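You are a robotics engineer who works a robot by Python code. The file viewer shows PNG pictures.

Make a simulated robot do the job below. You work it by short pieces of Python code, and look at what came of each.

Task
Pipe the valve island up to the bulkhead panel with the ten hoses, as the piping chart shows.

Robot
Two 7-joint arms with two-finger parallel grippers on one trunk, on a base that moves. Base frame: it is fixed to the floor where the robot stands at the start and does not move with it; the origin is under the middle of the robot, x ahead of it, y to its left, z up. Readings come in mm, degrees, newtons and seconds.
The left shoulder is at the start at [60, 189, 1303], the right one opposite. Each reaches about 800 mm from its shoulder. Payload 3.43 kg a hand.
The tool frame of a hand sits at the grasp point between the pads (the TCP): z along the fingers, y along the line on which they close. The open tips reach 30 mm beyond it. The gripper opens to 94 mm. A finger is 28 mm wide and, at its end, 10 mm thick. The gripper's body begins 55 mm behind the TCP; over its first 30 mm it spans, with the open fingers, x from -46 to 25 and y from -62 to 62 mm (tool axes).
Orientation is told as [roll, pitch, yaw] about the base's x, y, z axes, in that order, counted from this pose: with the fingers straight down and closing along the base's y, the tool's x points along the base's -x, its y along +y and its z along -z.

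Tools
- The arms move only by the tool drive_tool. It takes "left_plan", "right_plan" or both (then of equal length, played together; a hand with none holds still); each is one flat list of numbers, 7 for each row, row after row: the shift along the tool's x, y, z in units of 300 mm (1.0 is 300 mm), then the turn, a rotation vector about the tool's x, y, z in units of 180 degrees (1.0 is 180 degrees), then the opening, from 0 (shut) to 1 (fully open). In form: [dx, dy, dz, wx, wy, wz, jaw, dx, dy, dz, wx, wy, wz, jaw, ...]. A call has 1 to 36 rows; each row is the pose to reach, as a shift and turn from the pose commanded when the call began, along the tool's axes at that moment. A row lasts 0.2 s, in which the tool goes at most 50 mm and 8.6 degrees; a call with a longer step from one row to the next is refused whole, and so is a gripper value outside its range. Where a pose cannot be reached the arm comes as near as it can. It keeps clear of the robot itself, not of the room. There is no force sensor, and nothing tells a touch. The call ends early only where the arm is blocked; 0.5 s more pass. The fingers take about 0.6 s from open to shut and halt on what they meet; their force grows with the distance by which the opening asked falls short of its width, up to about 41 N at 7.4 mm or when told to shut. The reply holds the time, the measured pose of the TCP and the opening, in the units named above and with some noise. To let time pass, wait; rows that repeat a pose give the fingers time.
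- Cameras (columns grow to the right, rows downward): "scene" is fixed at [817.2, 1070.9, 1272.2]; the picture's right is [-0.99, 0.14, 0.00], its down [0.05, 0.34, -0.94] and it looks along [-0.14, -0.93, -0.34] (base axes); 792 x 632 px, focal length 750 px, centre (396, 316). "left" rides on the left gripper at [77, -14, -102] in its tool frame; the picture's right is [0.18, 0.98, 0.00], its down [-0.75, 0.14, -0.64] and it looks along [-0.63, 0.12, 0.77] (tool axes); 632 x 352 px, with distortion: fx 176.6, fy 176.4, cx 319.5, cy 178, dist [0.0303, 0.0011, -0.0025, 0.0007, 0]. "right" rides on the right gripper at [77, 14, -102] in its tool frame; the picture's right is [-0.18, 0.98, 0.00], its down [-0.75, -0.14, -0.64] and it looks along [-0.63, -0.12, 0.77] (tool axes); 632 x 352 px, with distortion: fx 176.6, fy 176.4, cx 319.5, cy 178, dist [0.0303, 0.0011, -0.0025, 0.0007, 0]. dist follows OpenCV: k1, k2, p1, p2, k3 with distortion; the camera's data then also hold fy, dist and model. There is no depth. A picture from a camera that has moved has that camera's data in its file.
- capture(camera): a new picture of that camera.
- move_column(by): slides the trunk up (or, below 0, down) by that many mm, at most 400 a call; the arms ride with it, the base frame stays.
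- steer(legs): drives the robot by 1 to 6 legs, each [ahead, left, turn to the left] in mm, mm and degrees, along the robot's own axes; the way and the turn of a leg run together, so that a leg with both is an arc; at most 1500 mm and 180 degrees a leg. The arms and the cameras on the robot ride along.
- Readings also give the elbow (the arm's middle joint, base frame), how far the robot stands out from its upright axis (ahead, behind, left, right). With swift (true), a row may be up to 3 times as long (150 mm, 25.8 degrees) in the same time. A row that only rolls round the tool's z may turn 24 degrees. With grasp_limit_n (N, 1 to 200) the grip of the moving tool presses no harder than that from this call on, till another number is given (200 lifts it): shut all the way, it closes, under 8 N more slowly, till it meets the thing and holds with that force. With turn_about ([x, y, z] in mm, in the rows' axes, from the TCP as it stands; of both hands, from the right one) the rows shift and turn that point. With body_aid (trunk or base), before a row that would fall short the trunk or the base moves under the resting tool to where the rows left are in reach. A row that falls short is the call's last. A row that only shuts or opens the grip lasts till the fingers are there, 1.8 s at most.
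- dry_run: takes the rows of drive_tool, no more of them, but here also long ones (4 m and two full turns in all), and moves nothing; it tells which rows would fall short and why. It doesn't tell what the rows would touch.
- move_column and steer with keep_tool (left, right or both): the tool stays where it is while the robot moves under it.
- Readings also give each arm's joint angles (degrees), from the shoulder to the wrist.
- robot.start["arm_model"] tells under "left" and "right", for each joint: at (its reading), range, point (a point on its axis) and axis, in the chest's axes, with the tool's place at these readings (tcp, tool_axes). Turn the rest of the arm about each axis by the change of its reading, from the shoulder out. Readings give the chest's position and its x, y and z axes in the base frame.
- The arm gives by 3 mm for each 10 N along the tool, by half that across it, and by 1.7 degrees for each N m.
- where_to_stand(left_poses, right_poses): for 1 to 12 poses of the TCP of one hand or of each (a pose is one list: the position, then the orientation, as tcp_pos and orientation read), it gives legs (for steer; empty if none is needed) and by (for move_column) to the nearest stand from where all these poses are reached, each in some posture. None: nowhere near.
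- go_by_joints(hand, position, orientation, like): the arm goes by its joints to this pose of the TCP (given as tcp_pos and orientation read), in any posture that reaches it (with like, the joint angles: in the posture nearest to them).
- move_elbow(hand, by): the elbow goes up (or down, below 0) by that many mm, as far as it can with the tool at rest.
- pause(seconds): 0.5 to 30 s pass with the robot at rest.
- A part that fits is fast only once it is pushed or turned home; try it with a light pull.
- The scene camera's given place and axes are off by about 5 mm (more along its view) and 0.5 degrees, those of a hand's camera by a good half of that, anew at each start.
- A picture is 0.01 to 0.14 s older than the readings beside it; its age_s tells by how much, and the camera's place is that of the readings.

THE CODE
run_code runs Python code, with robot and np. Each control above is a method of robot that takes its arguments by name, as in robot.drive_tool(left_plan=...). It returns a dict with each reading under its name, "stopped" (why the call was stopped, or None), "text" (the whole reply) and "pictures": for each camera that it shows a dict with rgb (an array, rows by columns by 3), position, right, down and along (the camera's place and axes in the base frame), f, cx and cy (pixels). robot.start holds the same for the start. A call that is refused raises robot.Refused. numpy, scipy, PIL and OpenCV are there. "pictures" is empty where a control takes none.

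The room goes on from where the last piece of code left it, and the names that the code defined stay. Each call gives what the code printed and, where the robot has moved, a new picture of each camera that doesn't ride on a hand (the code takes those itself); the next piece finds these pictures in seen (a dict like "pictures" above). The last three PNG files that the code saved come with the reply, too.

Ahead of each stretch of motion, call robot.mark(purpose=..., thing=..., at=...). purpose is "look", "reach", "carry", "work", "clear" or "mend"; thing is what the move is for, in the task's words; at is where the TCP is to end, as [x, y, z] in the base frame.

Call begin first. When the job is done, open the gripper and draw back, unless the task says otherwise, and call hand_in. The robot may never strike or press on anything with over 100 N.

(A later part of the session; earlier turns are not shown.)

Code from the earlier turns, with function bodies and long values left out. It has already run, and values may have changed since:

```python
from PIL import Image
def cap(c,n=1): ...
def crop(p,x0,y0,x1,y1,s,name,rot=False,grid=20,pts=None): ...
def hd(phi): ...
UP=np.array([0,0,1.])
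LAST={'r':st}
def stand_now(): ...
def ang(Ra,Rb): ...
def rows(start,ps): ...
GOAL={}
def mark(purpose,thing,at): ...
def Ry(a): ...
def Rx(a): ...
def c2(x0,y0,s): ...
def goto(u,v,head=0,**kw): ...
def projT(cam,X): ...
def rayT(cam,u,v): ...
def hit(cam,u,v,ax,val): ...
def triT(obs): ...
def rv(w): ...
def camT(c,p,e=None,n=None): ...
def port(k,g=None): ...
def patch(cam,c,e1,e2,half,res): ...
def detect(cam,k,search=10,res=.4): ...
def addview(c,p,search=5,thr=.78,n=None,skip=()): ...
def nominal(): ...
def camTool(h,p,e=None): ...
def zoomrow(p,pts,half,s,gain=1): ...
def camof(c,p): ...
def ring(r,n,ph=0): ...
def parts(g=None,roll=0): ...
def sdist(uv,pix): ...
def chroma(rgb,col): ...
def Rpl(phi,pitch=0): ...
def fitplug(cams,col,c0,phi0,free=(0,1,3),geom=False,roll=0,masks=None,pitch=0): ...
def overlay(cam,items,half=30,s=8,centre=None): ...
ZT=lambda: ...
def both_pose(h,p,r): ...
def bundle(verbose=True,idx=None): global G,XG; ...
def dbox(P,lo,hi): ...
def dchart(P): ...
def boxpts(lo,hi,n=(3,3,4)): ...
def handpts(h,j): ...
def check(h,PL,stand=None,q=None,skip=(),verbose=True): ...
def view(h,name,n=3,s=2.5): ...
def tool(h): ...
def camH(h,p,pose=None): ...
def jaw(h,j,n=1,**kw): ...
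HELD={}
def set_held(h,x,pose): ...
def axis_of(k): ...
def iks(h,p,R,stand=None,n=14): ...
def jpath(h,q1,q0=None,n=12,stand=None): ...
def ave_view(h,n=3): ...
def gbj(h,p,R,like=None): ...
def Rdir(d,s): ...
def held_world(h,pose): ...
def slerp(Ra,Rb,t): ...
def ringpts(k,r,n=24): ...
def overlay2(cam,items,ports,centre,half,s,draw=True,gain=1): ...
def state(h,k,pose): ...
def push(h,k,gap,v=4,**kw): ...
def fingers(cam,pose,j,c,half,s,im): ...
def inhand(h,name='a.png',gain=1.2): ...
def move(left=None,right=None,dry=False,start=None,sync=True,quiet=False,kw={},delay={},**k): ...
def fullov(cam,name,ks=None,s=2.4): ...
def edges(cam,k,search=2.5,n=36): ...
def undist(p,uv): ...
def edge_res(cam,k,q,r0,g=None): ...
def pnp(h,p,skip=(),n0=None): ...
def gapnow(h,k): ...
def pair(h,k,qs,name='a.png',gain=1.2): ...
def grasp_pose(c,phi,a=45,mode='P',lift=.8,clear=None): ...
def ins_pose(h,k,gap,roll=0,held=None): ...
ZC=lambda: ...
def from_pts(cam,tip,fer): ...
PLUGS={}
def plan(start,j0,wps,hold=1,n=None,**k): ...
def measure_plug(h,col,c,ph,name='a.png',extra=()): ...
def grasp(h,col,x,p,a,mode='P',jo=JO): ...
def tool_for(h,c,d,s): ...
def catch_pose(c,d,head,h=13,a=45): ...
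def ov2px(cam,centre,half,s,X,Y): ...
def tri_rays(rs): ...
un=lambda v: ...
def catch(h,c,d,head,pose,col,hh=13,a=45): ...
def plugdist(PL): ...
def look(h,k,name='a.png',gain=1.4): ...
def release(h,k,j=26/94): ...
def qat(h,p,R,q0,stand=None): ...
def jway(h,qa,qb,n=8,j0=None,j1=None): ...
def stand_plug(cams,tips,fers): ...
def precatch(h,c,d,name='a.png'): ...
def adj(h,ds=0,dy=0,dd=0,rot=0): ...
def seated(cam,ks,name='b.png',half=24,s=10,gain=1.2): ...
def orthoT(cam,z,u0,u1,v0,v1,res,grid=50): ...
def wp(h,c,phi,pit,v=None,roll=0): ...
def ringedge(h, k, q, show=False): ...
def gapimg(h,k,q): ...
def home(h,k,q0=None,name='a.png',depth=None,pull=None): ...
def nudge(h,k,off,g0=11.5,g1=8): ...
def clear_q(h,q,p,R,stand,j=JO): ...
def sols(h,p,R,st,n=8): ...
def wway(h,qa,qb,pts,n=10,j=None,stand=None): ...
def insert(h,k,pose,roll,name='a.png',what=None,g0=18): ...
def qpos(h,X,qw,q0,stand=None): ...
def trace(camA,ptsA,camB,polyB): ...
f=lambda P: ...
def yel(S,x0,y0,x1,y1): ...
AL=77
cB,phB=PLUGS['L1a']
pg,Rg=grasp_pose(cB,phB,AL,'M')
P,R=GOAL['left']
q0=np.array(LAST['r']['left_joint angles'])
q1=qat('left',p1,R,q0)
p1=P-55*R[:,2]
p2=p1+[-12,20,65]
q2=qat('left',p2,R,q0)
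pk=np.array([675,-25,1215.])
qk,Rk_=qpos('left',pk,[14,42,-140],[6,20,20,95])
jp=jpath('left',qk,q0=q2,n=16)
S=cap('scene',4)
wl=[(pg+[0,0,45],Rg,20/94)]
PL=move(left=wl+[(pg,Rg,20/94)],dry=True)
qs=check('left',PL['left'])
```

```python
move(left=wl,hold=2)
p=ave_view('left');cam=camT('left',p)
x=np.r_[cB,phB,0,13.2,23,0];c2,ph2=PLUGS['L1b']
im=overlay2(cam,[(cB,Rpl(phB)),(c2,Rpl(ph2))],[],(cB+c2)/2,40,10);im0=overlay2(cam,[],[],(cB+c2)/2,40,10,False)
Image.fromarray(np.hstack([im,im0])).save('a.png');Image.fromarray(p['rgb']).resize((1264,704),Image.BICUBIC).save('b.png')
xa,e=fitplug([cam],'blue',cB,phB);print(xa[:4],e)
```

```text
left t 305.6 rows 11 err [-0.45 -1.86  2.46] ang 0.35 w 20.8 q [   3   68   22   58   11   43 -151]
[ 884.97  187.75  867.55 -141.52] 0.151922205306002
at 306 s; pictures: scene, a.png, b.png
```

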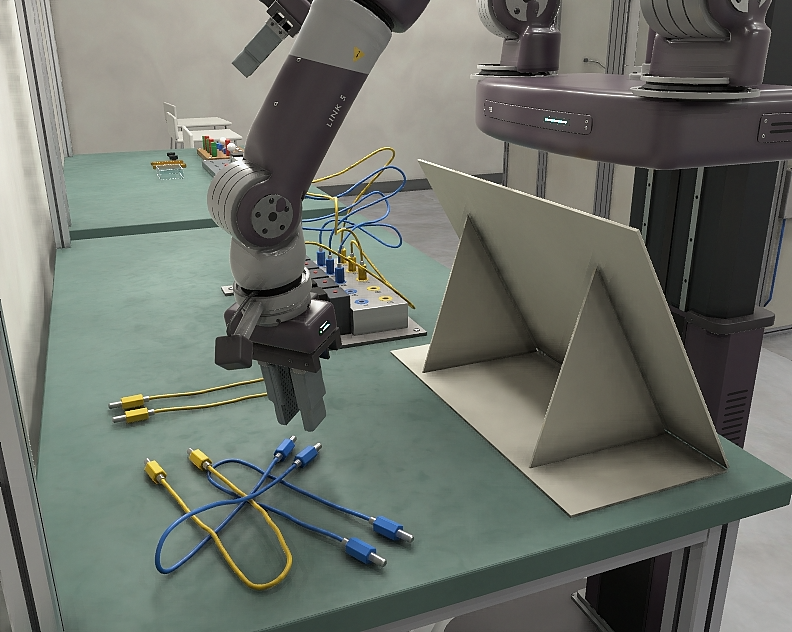

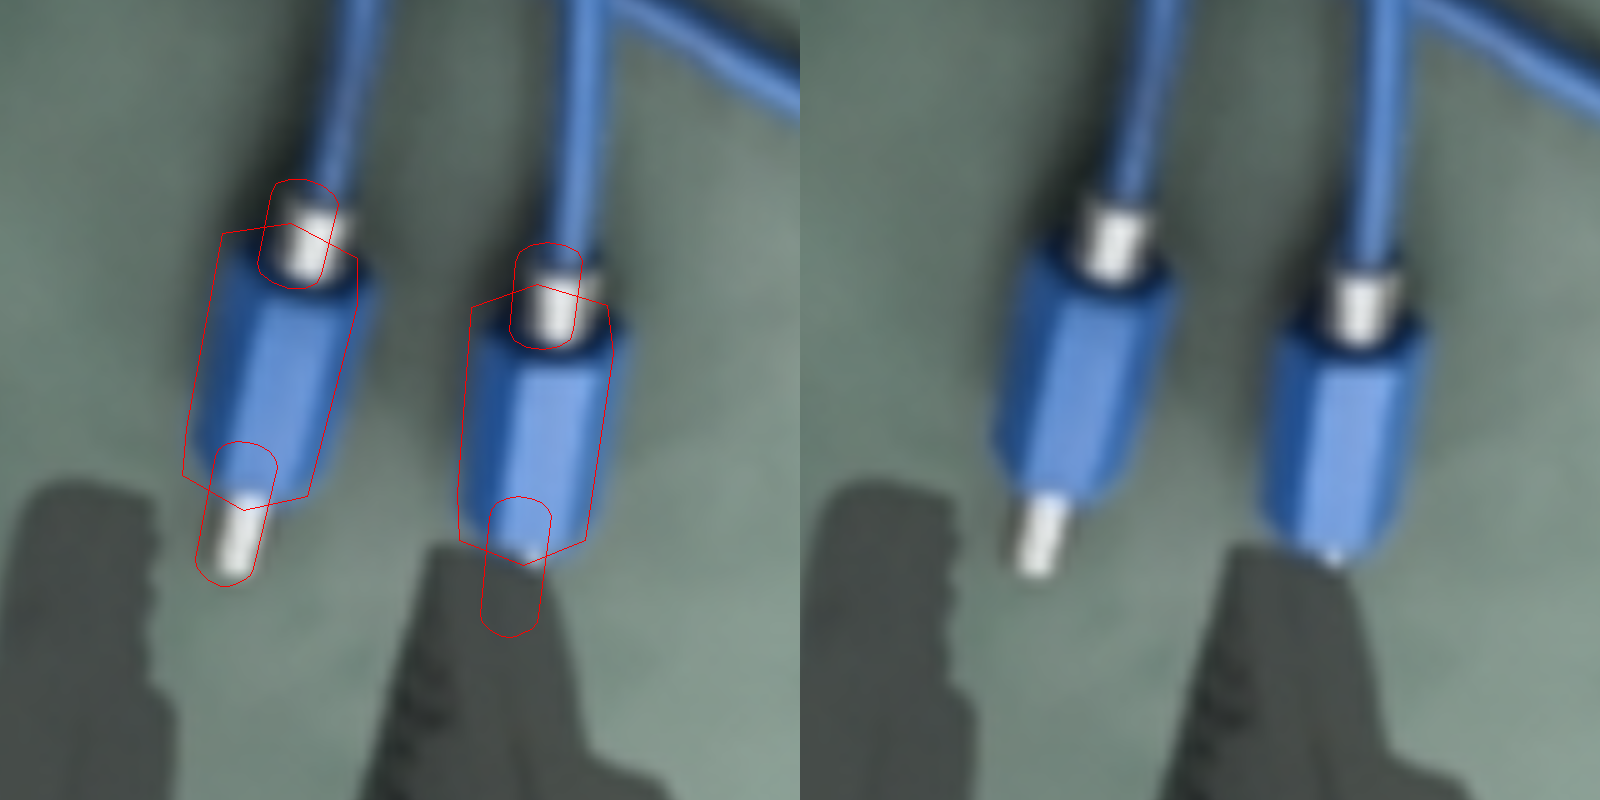

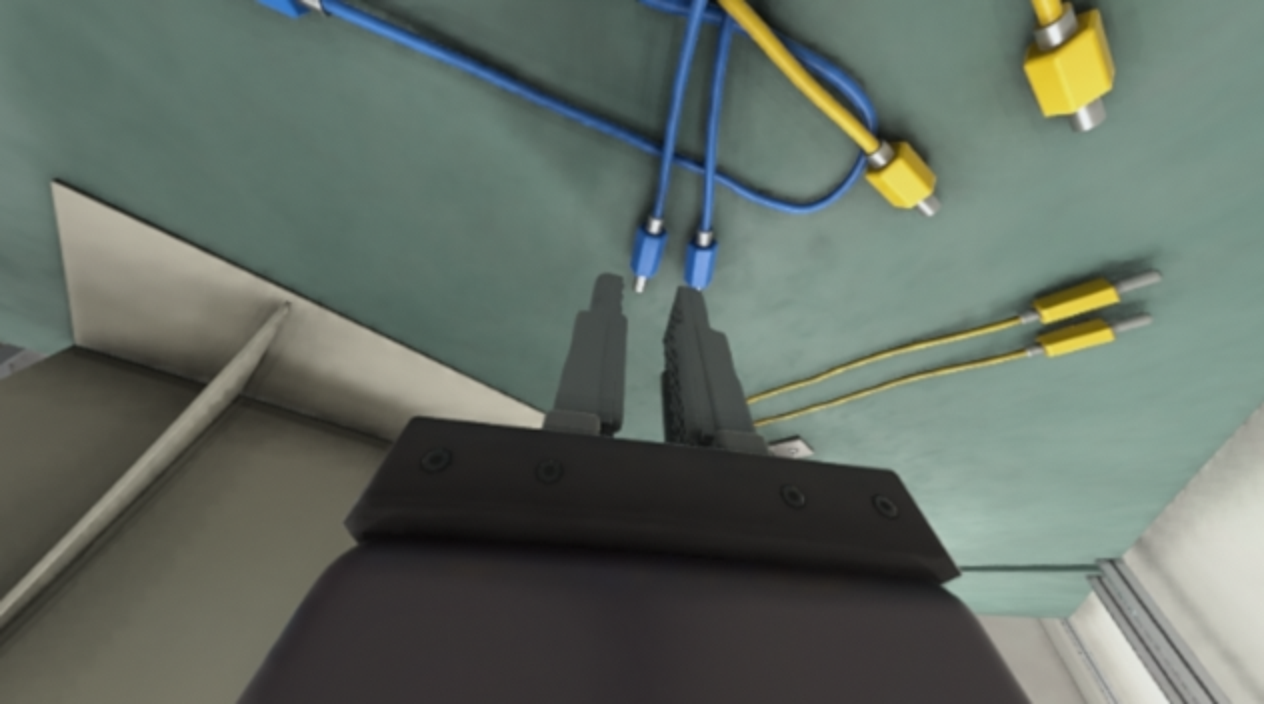

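```python
x=xa.copy();x[3]=-139.5;x[:3]-=1.9*hd(x[3]+90)
import functools
_gp=grasp_pose
def grasp_pose(c,phi,a=45,mode='P',lift=.8,clear=None): return _gp(c,phi,a,mode,lift,(3.2 if mode=='M' else None) if clear is None else clear)
ok=grasp('left','blue',x,p,AL,mode='M',jo=20.5/94);print(ok,HELD['left'])
```

```text
left t 306.7 rows 5 err [-1.72 -0.1   0.01] ang 0.31 w 20.8 q [   4   78   20   50   12   44 -153]
plug now [ 883.48  189.31  867.55 -142.81] 0.218 in tool [-4.49  0.75 26.28]
left width 13.4 None
height offsets [np.float64(0.0), np.float64(0.01), np.float64(0.16)]
left holds at [-4.52  0.   26.27] angle -77.0
True {'c': array([-4.52,  0.  , 26.27]), 'd': array([-0.97,  0.  ,  0.22]), 'col': 'blue'}
at 307 s; pictures: scene, a.png
```

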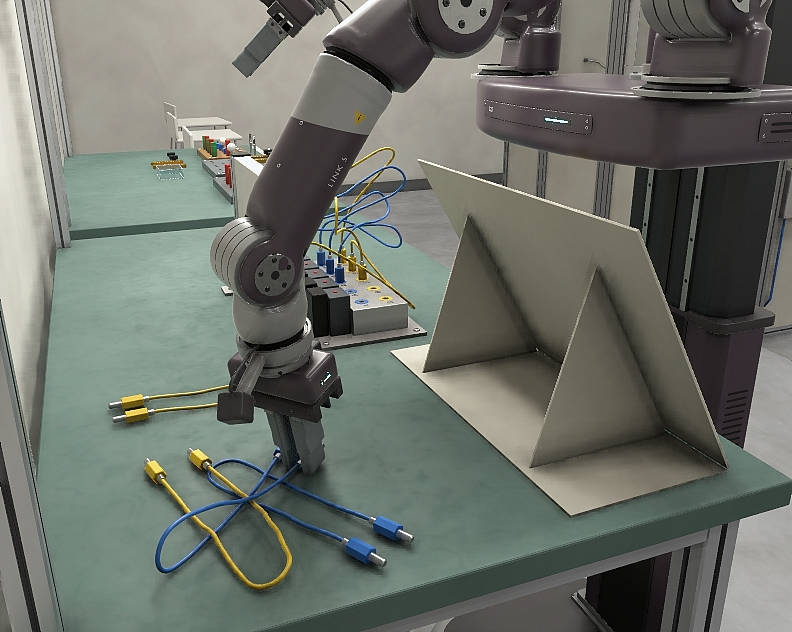

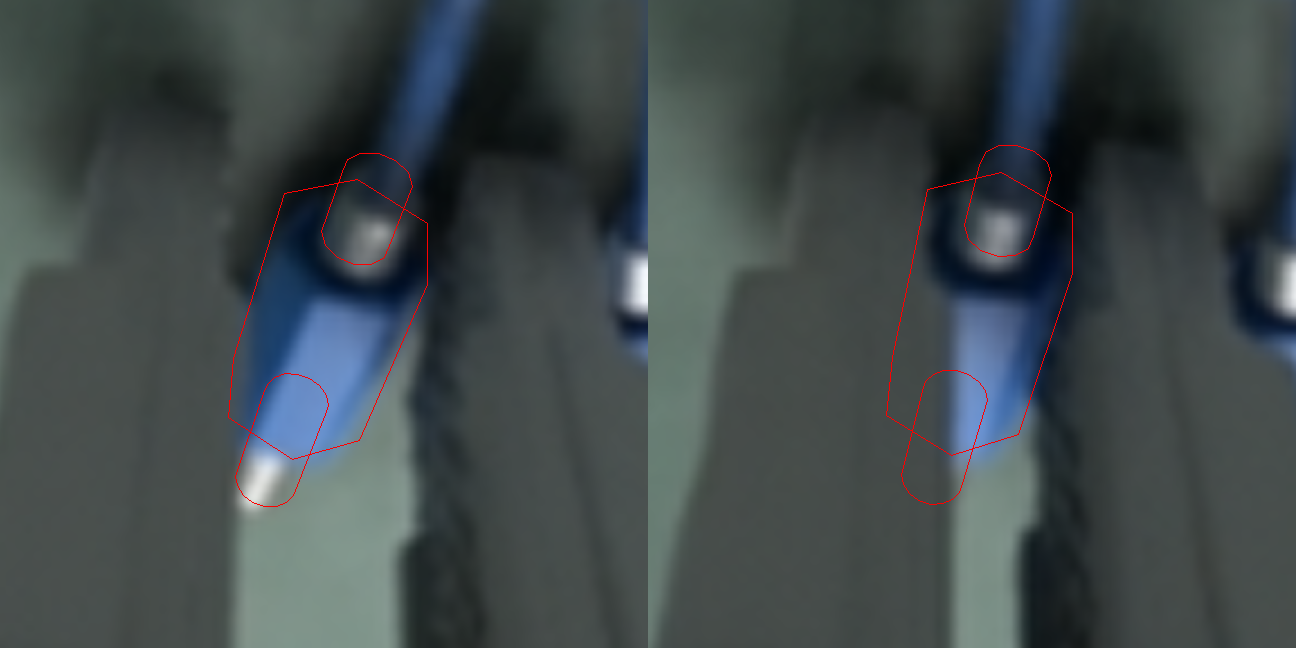

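```python
wl=[wp('left',(884,189,915),-139,0,25),wp('left',(888,182,1050),-112,0),wp('left',(897,168,1200),-68,14),wp('left',(908,152,1290),-35,36),wp('left',(910,150,1335),-25,40,12)]
PL=move(left=wl,dry=True,smooth=3);qs=check('left',PL['left']);print(qs[::3].round())
if PL['ok']:
    mark('carry','blue hose',wl[-1][0]);move(left=wl,smooth=3)
```

```text
24 rows: every row is in reach
left ik worst 0.2 end q [   7   -8   30  108   85   25 -106] near: [(('fing', 'table'), 5, 0)]
[[   4.   78.   19.   50.   11.   44. -152.]
 [   4.   64.   23.   60.   13.   44. -148.]
 [   6.   45.   23.   73.   18.   46. -130.]
 [   9.   33.   23.   81.   28.   48. -117.]
 [  11.   21.   22.   89.   39.   47. -105.]
 [  12.    8.   27.   99.   62.   39. -107.]
 [  10.   -3.   31.  105.   81.   31. -110.]
 [   7.   -8.   30.  108.   85.   26. -106.]]
left t 312.1 rows 24 err [-1.19  1.18 -1.89] ang 0.32 w 13.4 q [   7  -10   33  107   86   25 -106]
at 314 s; pictures: scene
```

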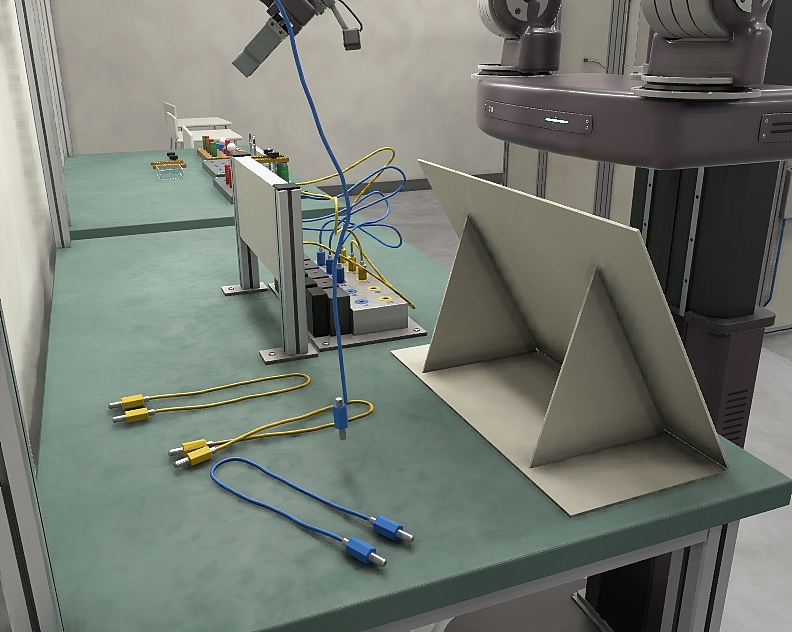

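```python
wl=[wp('left',(880,105,1410),-18,40,30),wp('left',(795,-12,1425),-8,40,30)]
PL=move(left=wl,dry=True,smooth=6.2);qs=check('left',PL['left']);print(qs[::3].round())
print(sols('left',wl[-1][0],wl[-1][1],(183,-190,0,1323)))
```

```text
16 rows: every row is in reach
left ik worst 0.2 end q [-47  -2 -14 131 -61  35  82] near: []
[[   7.  -10.   32.  107.   86.   25. -106.]
 [   3.  -11.   25.  112.   79.   20.  -94.]
 [ -11.   -4.   -5.  130.   42.    8.  -46.]
 [ -32.   -4.  -14.  134.  -53.   20.   64.]
 [ -45.   -2.  -14.  132.  -60.   33.   80.]
 [ -47.   -2.  -14.  131.  -61.   35.   82.]]
[([2, 10, 6, 95, 27, 19, -32], (197, 'cam/chart'))]
at 318 s; pictures: scene
```

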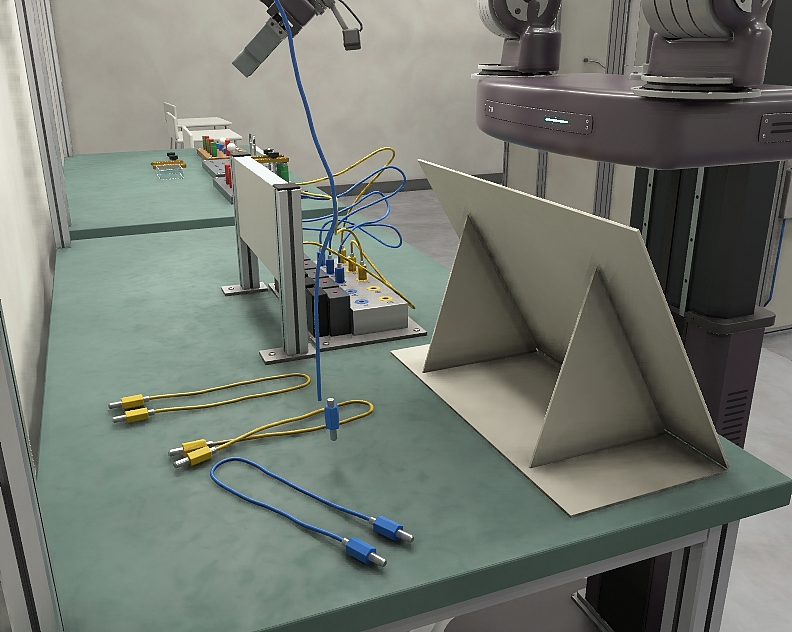

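```python
wl=[wp('left',(878,100,1405),-28,32,30),wp('left',(785,-40,1420),-32,30,30)]
PL=move(left=wl,dry=True,smooth=6.2);qs=check('left',PL['left']);print(qs[::3].round())
q=qs[-1]
for t in (.25,.5,.75,1):
    st=(385-202*t,4-194*t,0,1323);q=qat('left',wl[-1][0],wl[-1][1],q,st);print(q.round())
```

```text
16 rows: every row is in reach
left ik worst 0.2 end q [-36  -8  -1 119  -5  28   7] near: []
[[   7.  -10.   32.  107.   85.   25. -105.]
 [   3.   -7.   19.  112.   67.   24.  -86.]
 [  -7.   -6.    5.  117.   37.   25.  -50.]
 [ -23.   -8.   -0.  119.   12.   26.  -17.]
 [ -34.   -8.   -1.  119.   -3.   27.    4.]
 [ -36.   -8.   -1.  119.   -5.   28.    7.]]
[-21.  -4.  -1. 115.  16.  29. -22.]
[ -9.   2.  -1. 108.  28.  34. -41.]
[ -0.  11.  -2.  98.  34.  40. -52.]
[  7.  21.  -4.  86.  36.  47. -56.]
at 324 s; pictures: scene
```

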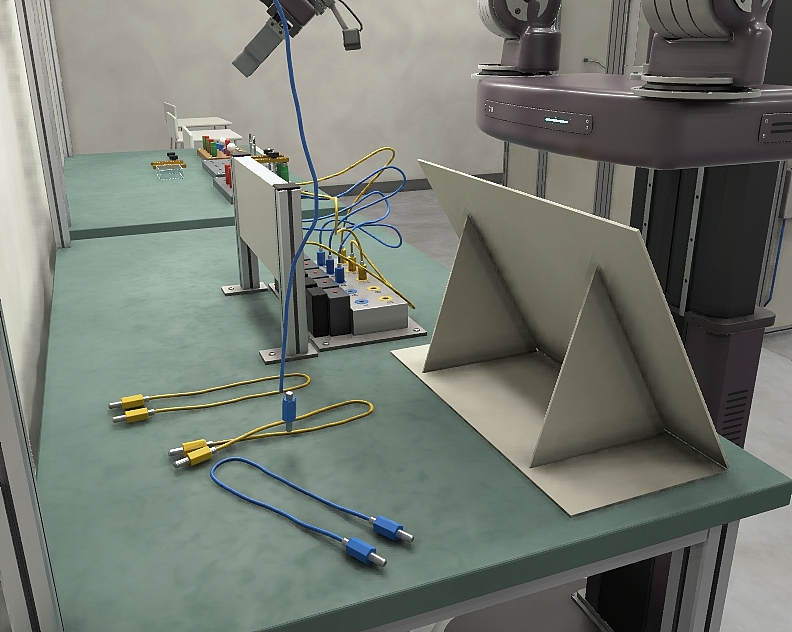

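```python
mark('carry','blue hose',wl[-1][0]);move(left=wl,smooth=6.2)
goto(183,-190,0,keep_tool='left')
P0,R0=tool('right');Rc_=catch_pose(np.array([560,-135,886.]),-UP,40)[1]
# free plug hangs about 45 mm behind the held one
off=45*hd(-32)
wl=[wp('left',np.r_[700,-82,1420]+off,-32,30,28),wp('left',np.r_[620,-95,1415]+off,-32,30,28),wp('left',np.r_[565,-125,1400]+off,-32,30,28),wp('left',np.r_[568,-222,1345]+off,-32,30,28),wp('left',np.r_[570,-225,1310]+off,-32,30,12)]
wr=[((540,-400,1190),slerp(R0,Rc_,.7),45/94),((512,-345,1060),Rc_,45/94),((505,-305,965),Rc_,45/94)]
PL=move(left=wl,right=wr,dry=True,smooth=6.2);qs=check('left',PL['left']);print(qs[::3].round());qs=check('right',PL['right'])
```

```text
left t 328.3 rows 16 err [0.12 0.17 0.47] ang 0.41 w 13.4 q [-36 -10   1 118  -6  28   9]
t 335.8 stopped None stand [ 182.  -184.     0.5 1323.2]
  left [ 764.01  -19.6  1436.02] z [ 0.58 -0.36 -0.73] x [-0.62  0.38 -0.69] w 13.4 q [  6  19   0  84  36  47 -56]
  right [ 612.74 -476.87 1250.15] z [ 0.69 -0.18 -0.7 ] x [-0.68  0.18 -0.71] w 45.4 q [ 16 -11  36 124  -3 -14   2]
23 rows: every row is in reach
left ik worst 0.3 end q [-36  -3  15 119 -25   6  27] near: []
[[  6.  19.  -0.  84.  36.  46. -56.]
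 [  3.  15.   1.  89.  35.  43. -54.]
 [ -4.   6.   2. 100.  33.  37. -49.]
 [-11.  -6.   4. 113.  29.  30. -41.]
 [-24.  -9.   5. 121.  17.  21. -23.]
 [-33.  -3.   7. 122.  -2.  12.   3.]
 [-36.  -2.  12. 120. -20.   7.  22.]
 [-36.  -3.  15. 119. -25.   6.  27.]]
right ik worst 0.3 end q [ 10  35  74  95 -37 -62 -20] near: []
at 339 s; pictures: scene
```

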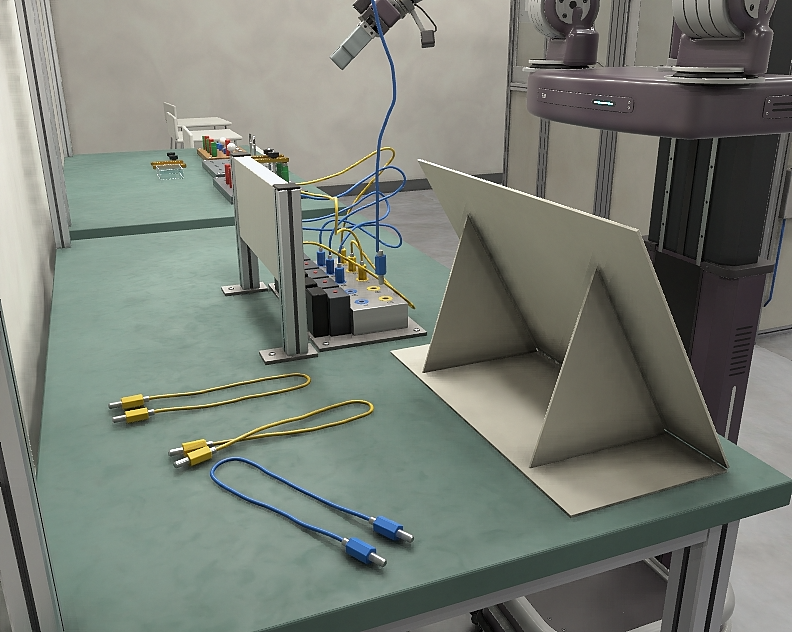

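```python
cS=camT('scene',seen['scene']);ch=held_world('left',tool('left'))[0];print(ch,[hit(cS,381.5,283,1,v).round() for v in (-35,-10,15)])
tipz=hit(cS,381.5,283,1,ch[1]+24)[2];drop=ch[2]-tipz;print(drop)
zf=ZT()+drop-6.5-3
off=50*hd(-32)
wl=[wp('left',np.r_[700,-82,1410]+off,-32,30,28),wp('left',np.r_[620,-95,1405]+off,-32,28,28),wp('left',np.r_[565,-125,1385]+off,-32,24,28),wp('left',np.r_[568,-222,zf+35]+off,-32,20,28),wp('left',np.r_[570,-225,zf]+off,-32,20,12)]
PL=move(left=wl,right=wr,dry=True,smooth=6.2);qs=check('left',PL['left']);print(zf)
```

```text
[ 782.08  -30.68 1420.03] [array([716., -35., 968.]), array([725., -10., 976.]), array([735.,  15., 985.])]
442.76676464817785
23 rows: every row is in reach
left ik worst 0.3 end q [-36   6   9 114  -6  18   8] near: []
1292.815134484676
at 340 s; pictures: scene
```

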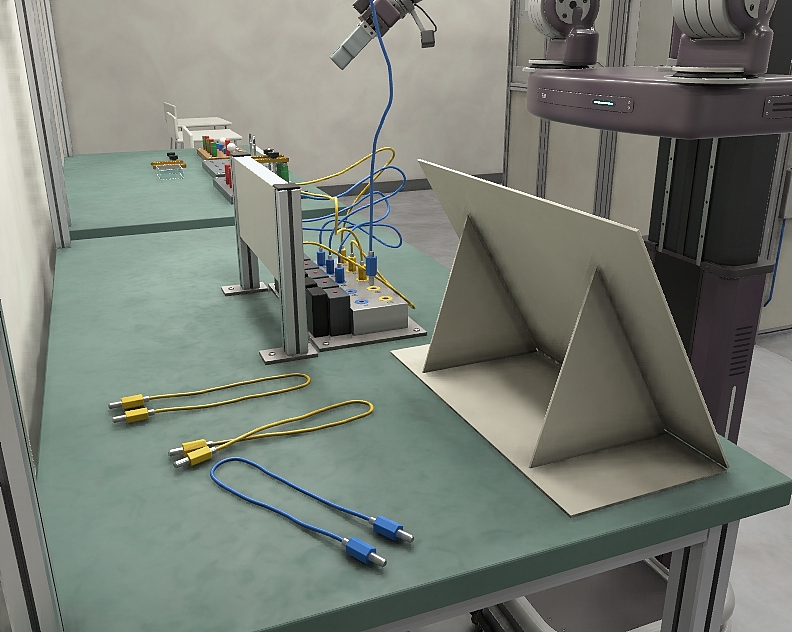

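```python
mark('carry','blue hose',wl[-1][0]);move(left=wl,right=wr,smooth=6.2,hold=4)
S=cap('scene',2);cS=camT('scene',S);Rp=ave_view('right',2);cR,poseR,info=pnp('right',Rp)
crop(S,395,255,450,315,16,'a.png',grid=5);crop(Rp,280,85,380,165,12,'b.png',grid=5)
```

```text
left t 345.6 rows 26 err [-0.2  -1.51  0.32] ang 0.24 w 11.6 q [-36   5  10 113  -7  18  10]
right t 345.6 rows 26 err [1.14 0.02 0.55] ang 0.32 w 45.4 q [  9  38  69  99 -36 -64 -22]
at 346 s; pictures: scene, a.png, b.png
```

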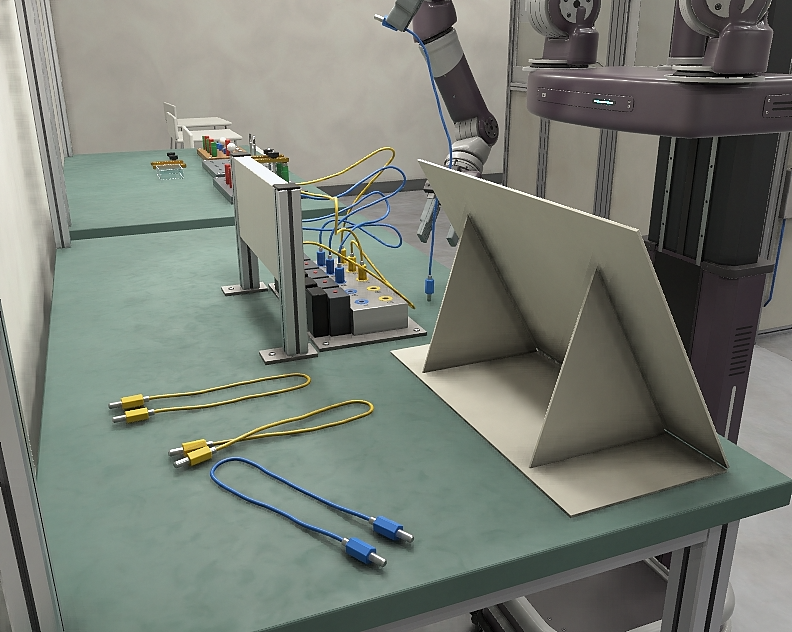

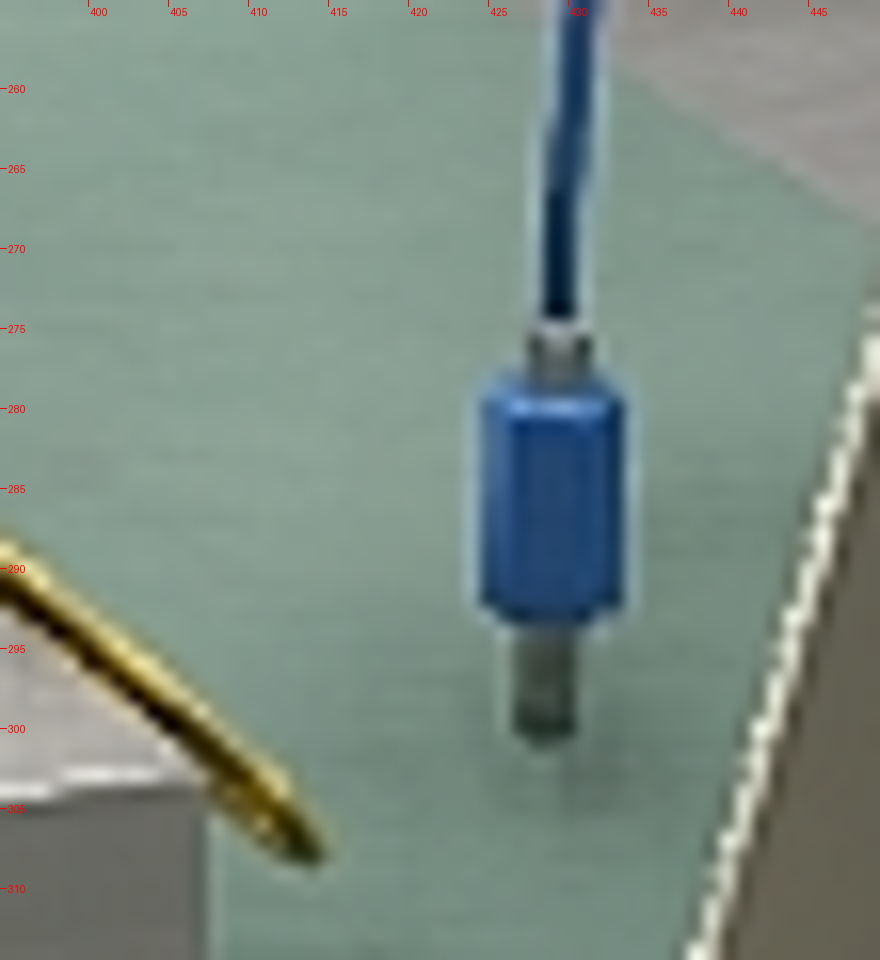

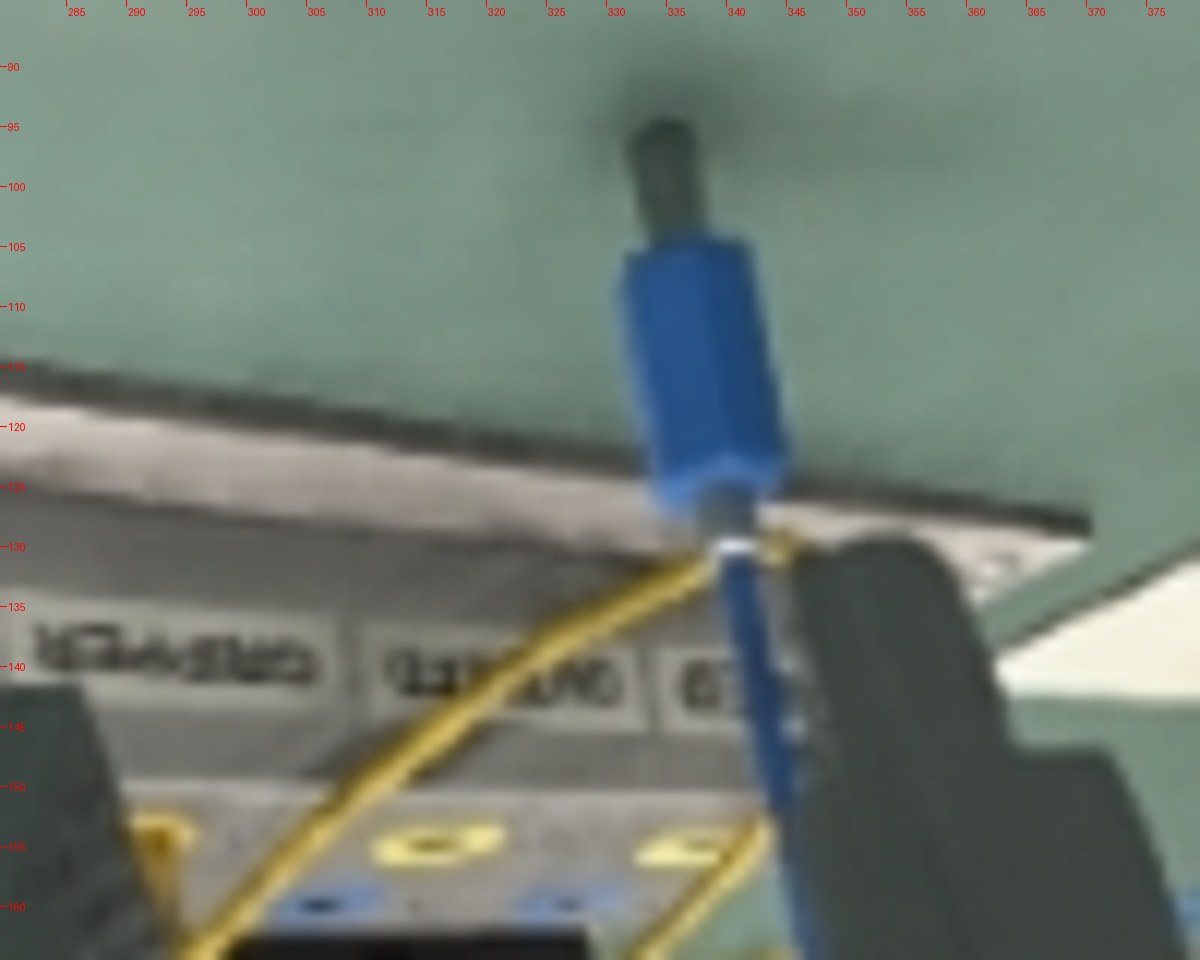

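```python
S=cap('scene',4);cS=camT('scene',S);Rp=ave_view('right',4);cR,poseR,info=pnp('right',Rp)
cb,db=stand_plug([cS,cR],[(428.5,300.8),(334.6,95.8)],[(429.4,275.2),(340.4,130.0)]);cb=cb+db*.7
HC=36;pc,Rk=catch_pose(cb,db,HC)
wr=[(pc-42*hd(HC)+[0,0,10],Rk,45/94)]
PL=move(right=wr+[(pc,Rk,.3)],dry=True);check('right',PL['right'])
if PL['ok']:
    mark('reach','free plug of the blue hose',pc);move(right=wr,hold=2)
    p,cam,pose,cS=precatch('right',cb,db)
    Lp=ave_view('left');cLp,_,info=pnp('left',Lp);Image.fromarray(Lp['rgb']).resize((1580,880),Image.BICUBIC).save('b.png')
```

```text
tip [ 562.1  -228.77  859.67] [0.2, 0.2] fer [ 561.27 -228.1   904.42] [0.2, 0.2] len 44.8 d [ 0.02 -0.01 -1.  ]
6 rows: every row is in reach
right ik worst 0.2 end q [-15  53  65  82 -15 -64  -9] near: [(('fing', 'table'), 17, 4)]
right t 346.8 rows 6 err [0.27 1.13 1.06] ang 0.41 w 45.4 q [-10  50  70  87 -18 -71 -13]
(0.0, array([0., 0., 0., 0., 0., 0., 0., 0.]))
at 347 s; pictures: scene, a.png, b.png
```

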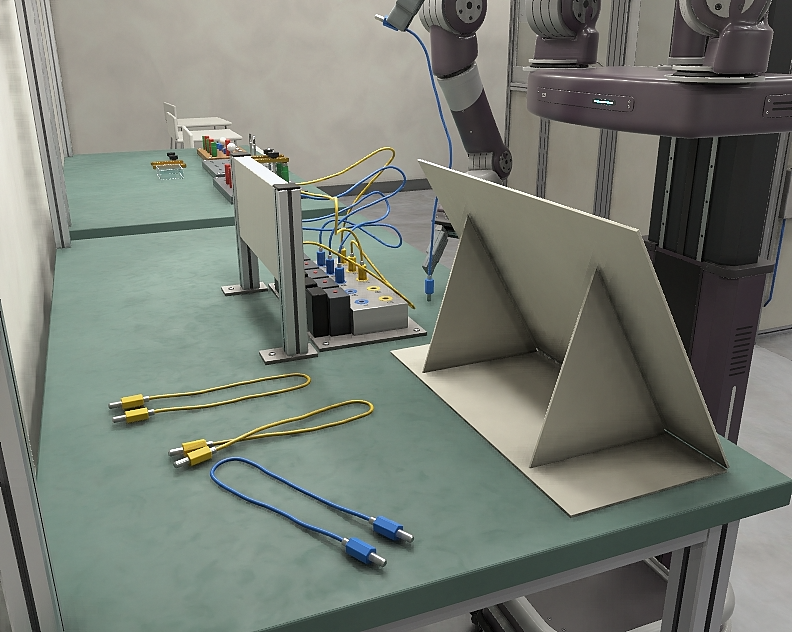

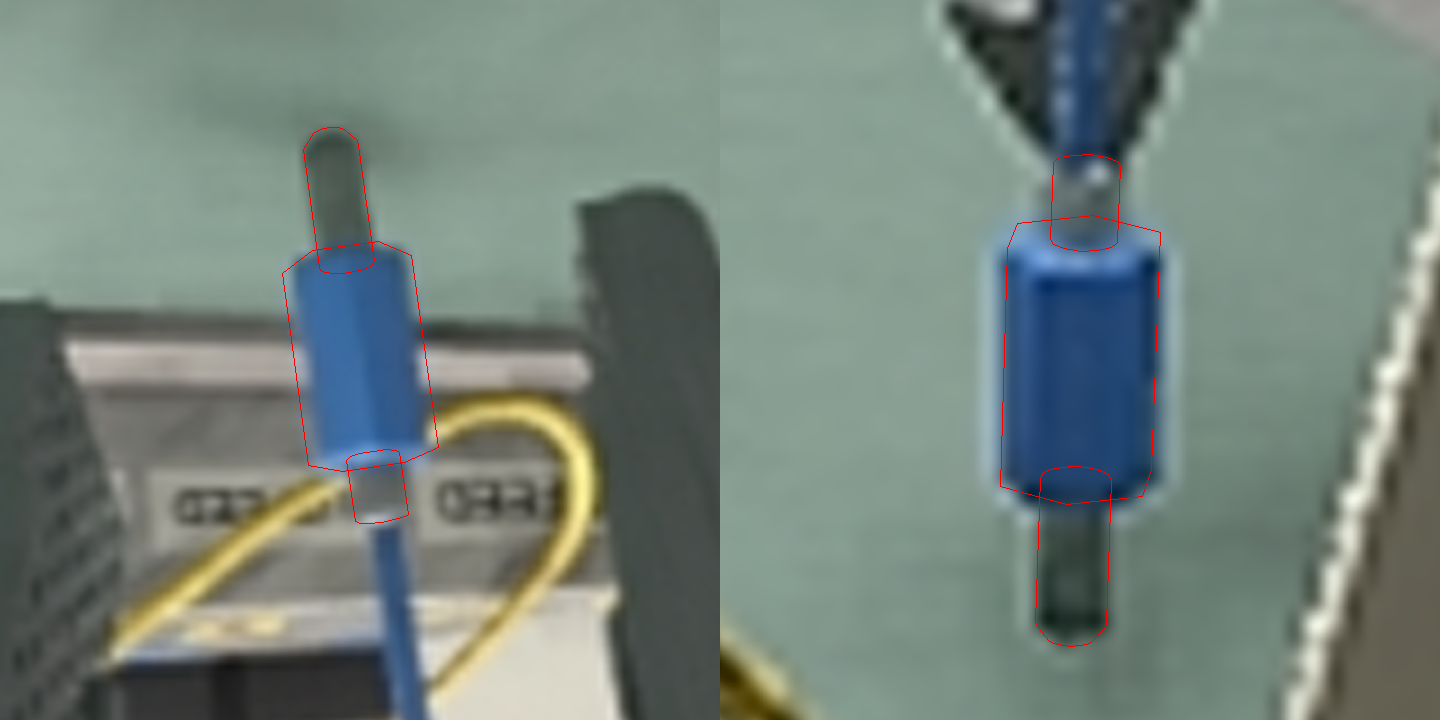

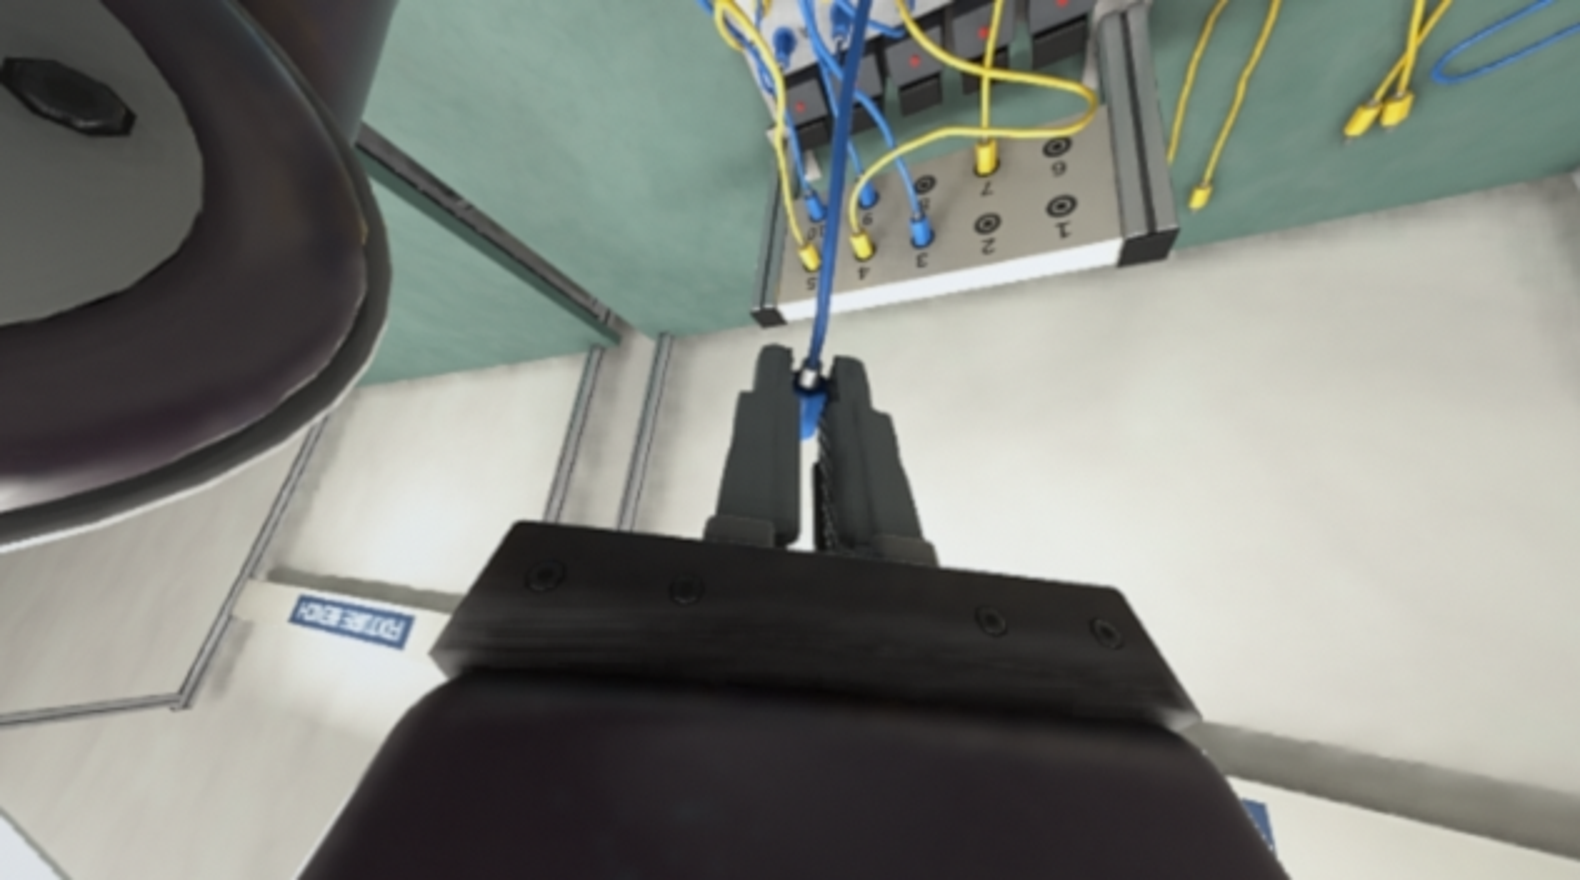

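```python
cSb=cS
catch('right',cb,db,HC,pose,'blue')
f=lambda P:[(a/2.5-.5,b/2.5-.5) for a,b in P]
print(trace(cLp,f([(858,190),(890,152),(950,133),(1020,135),(1070,128),(1092,102)]),cSb,[(300,191),(320,195),(333,198),(336,200),(336,215),(336,233)]).round(1))
print(trace(cLp,f([(1060,82),(1000,75),(950,57),(910,22)]),cSb,[(336,233),(341,230),(347,229),(353,233),(358,243),(361,258)]).round(1))
print(trace(cLp,f([(986,110),(990,40),(998,5)]),cSb,[(290,241),(302,241),(320,245),(350,260),(380,280),(400,294),(413,307)]).round(1))
for hdg in (-10,0,10,20): print('A1',hdg,sols('right',*ins_pose('right','A1',0,-hdg),stand_now())[:2])
```

```text
right t 348.4 rows 5 err [ 0.05 -0.53 -0.96] ang 0.26 w 28.3 q [-16  52  66  82 -14 -64  -9]
right width 11.8 None
[ 2.32  0.15 27.17] [ 0.71 -0.    0.71]
[[ 749.6 -289.6 1044.9    0.4]
 [ 727.9 -259.5 1043.1    0.2]
 [ 724.7 -217.9 1047.3    0.2]
 [ 735.6 -175.6 1054.5    0.3]
 [ 741.3 -147.3 1054.6    0.1]
 [ 746.5 -133.6 1032.4    0.1]]
[[ 742.4 -150.7 1011.2    0.5]
 [ 731.  -186.7 1001.4    0. ]
 [ 710.9 -217.4  997.2    0.2]
 [ 688.5 -240.8  986.1    0.2]]
[[ 763.2 -195.8  986.5    0.4]
 [ 728.4 -192.6  968.4    0.4]
 [ 714.7 -187.6  960.2    0.4]]
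A1 -10 [([-39, 53, 81, 12, -88, 32, 128], (3, 'fing/sol')), ([-39, 69, 25, 74, 61, -38, -16], (3, 'fing/sol'))]
A1 0 [([-36, 50, 91, 5, -99, 25, 127], (6, 'fing/sol')), ([-36, 66, 27, 77, 43, -38, -9], (6, 'fing/sol'))]
A1 10 [([-32, 46, 80, 30, 41, -24, -23], (2, 'fing/sol')), ([-32, 48, 72, 40, -144, 27, 163], (2, 'fing/sol'))]
A1 20 [([-28, 49, 64, 51, 12, -30, -4], (-1, 'fing/sol')), ([-28, 44, 90, 19, -161, 18, 168], (-1, 'fing/sol'))]
at 349 s; pictures: scene, a.png
```

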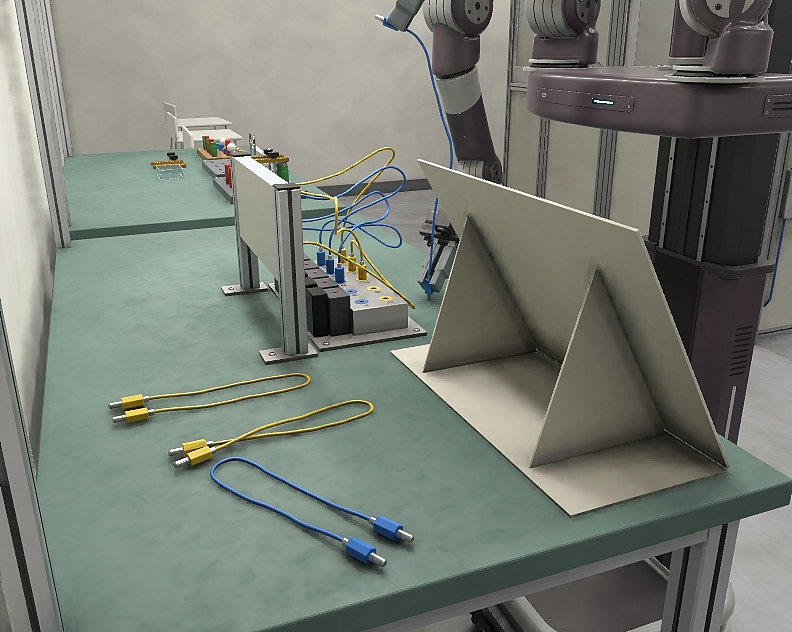

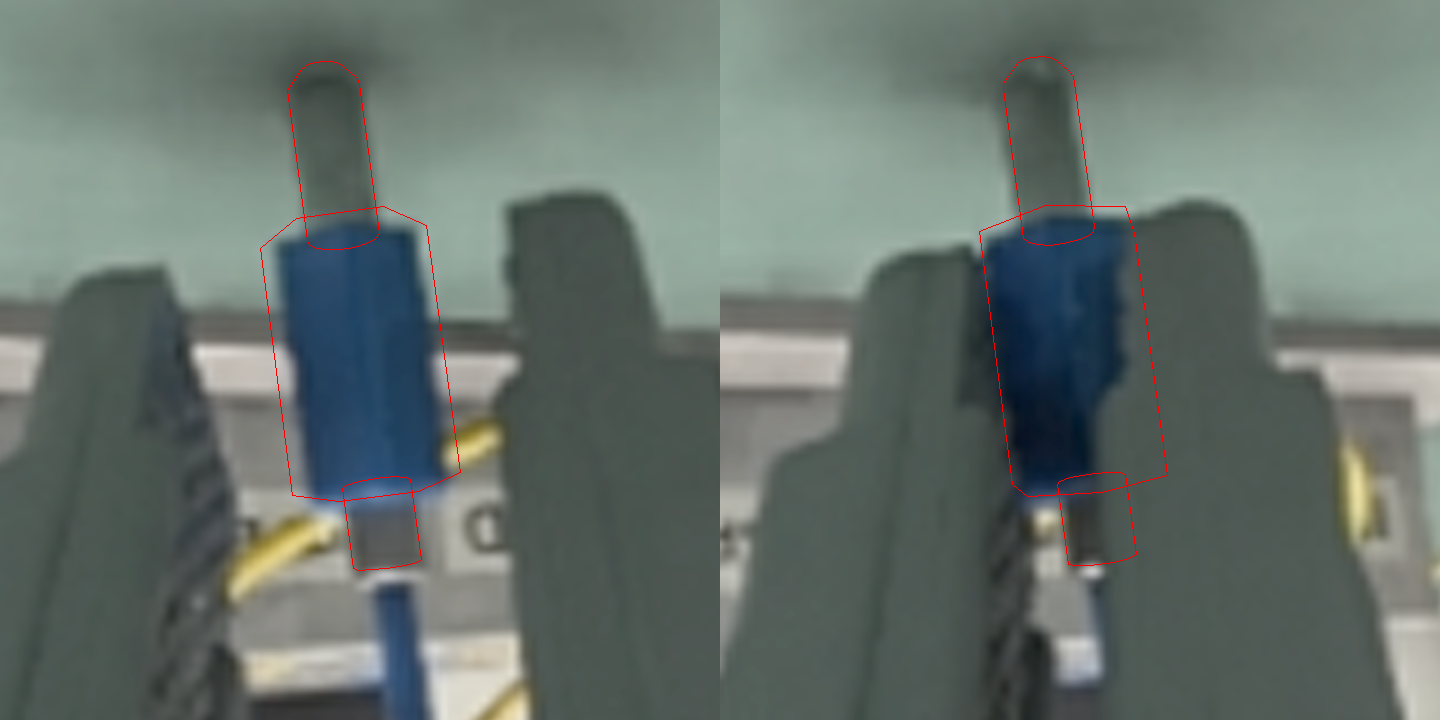

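```python
RL=0;Ph,Rh=ins_pose('right','A1',26,RL);P0,R0=tool('right')
wr=[(P0+[0,14,45],slerp(R0,Rh,.3),0),((585,-165,990),slerp(R0,Rh,.85),0),((650,-146,988),Rh,0),(Ph+[-2,0,12],Rh,0,25),(Ph,Rh,0,10)]
wl=[wp('left',(640,-190,1300),-20,18),wp('left',(725,-160,1268),-10,12)]
PL=move(left=wl,right=wr,dry=True,hold=2);qs=check('left',PL['left']);check('right',PL['right']);print(plugdist(PL))
if PL['ok']:
    mark('carry','blue hose to INFEED port A',Ph);move(left=wl,right=wr,hold=2)
    p,cam,pose=look('right','A1');_=inhand('left','b.png')
```

```text
13 rows: left hand would fall short: row 3 (row 3: the arm would meet the other arm; short by 7.0 mm and 1.0 degrees; another posture of the arm reaches the last pose; with body_aid the robot looks for a place from which the rows are in reach)
left ik worst 0.2 end q [-21  22   7  94  -8  32  17] near: []
right ik worst 0.1 end q [-36  56  40  72  46 -35 -13] near: [(('fing', 'sol'), 20, 10), (('fing', 'table'), 23, 0)]
[404, 385, 364, 349, 335, 325, 320, 319, 321, 325, 326, 326, 326]
at 349 s; pictures: scene
```

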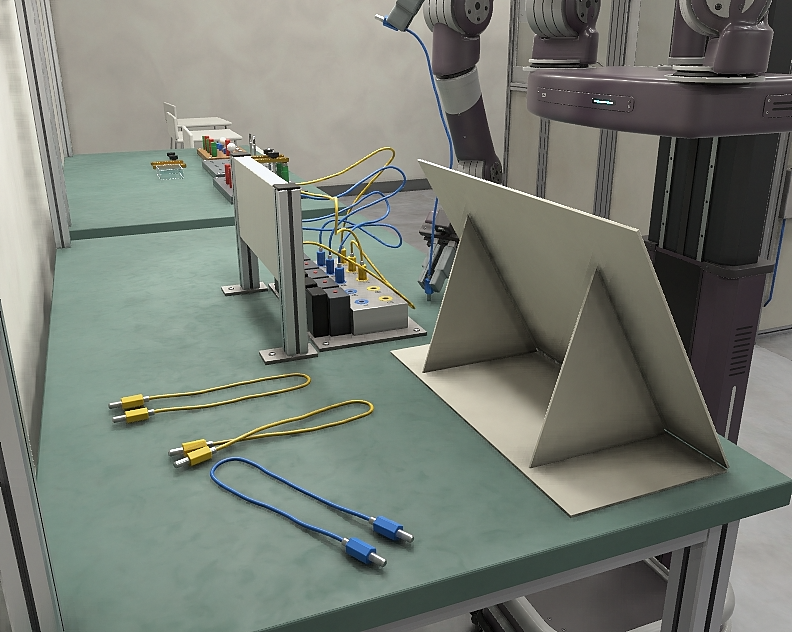

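```python
wl=[wp('left',(650,-165,1305),-22,18),wp('left',(725,-150,1268),-10,12,16)]
PL=move(left=wl,right=wr,dry=True,hold=2,sync=False);qs=check('left',PL['left']);print(plugdist(PL))
if PL['ok']:
    mark('carry','blue hose to INFEED port A',Ph);move(left=wl,right=wr,hold=2,sync=False)
    p,cam,pose=look('right','A1');_=inhand('left','b.png')
```

```text
13 rows: every row is in reach
left ik worst 0.2 end q [-20  22   7  95  -8  32  15] near: []
[405, 390, 374, 357, 338, 324, 317, 316, 319, 323, 325, 325, 325]
left t 352.3 rows 13 err [ 0.14 -0.27  0.09] ang 0.4 w 11.6 q [-20  21   8  95  -7  32  14]
right t 352.3 rows 13 err [-1.2  -0.28 -0.7 ] ang 0.27 w 11.7 q [-37  55  40  72  46 -36 -12]
pnp ({'A1': 36, 'A2': 30, 'B1': 30, 'B2': 36, 'P8': 28}, 0.15, array([-0.21,  0.19,  0.14,  0.07,  0.04,  0.01,  0.02, -0.23]))
{'gap': 25.3, 'tipoff': array([-1.48,  0.19,  0.  ]), 'tilt': 0.33}
({'P1': 14, 'P2': 27, 'P6': 10, 'P8': 20}, 0.08, array([-0.16, -0.01, -0.35,  0.01,  0.03,  0.02,  0.  , -0.1 ]))
at 352 s; pictures: scene, a.png, b.png
```

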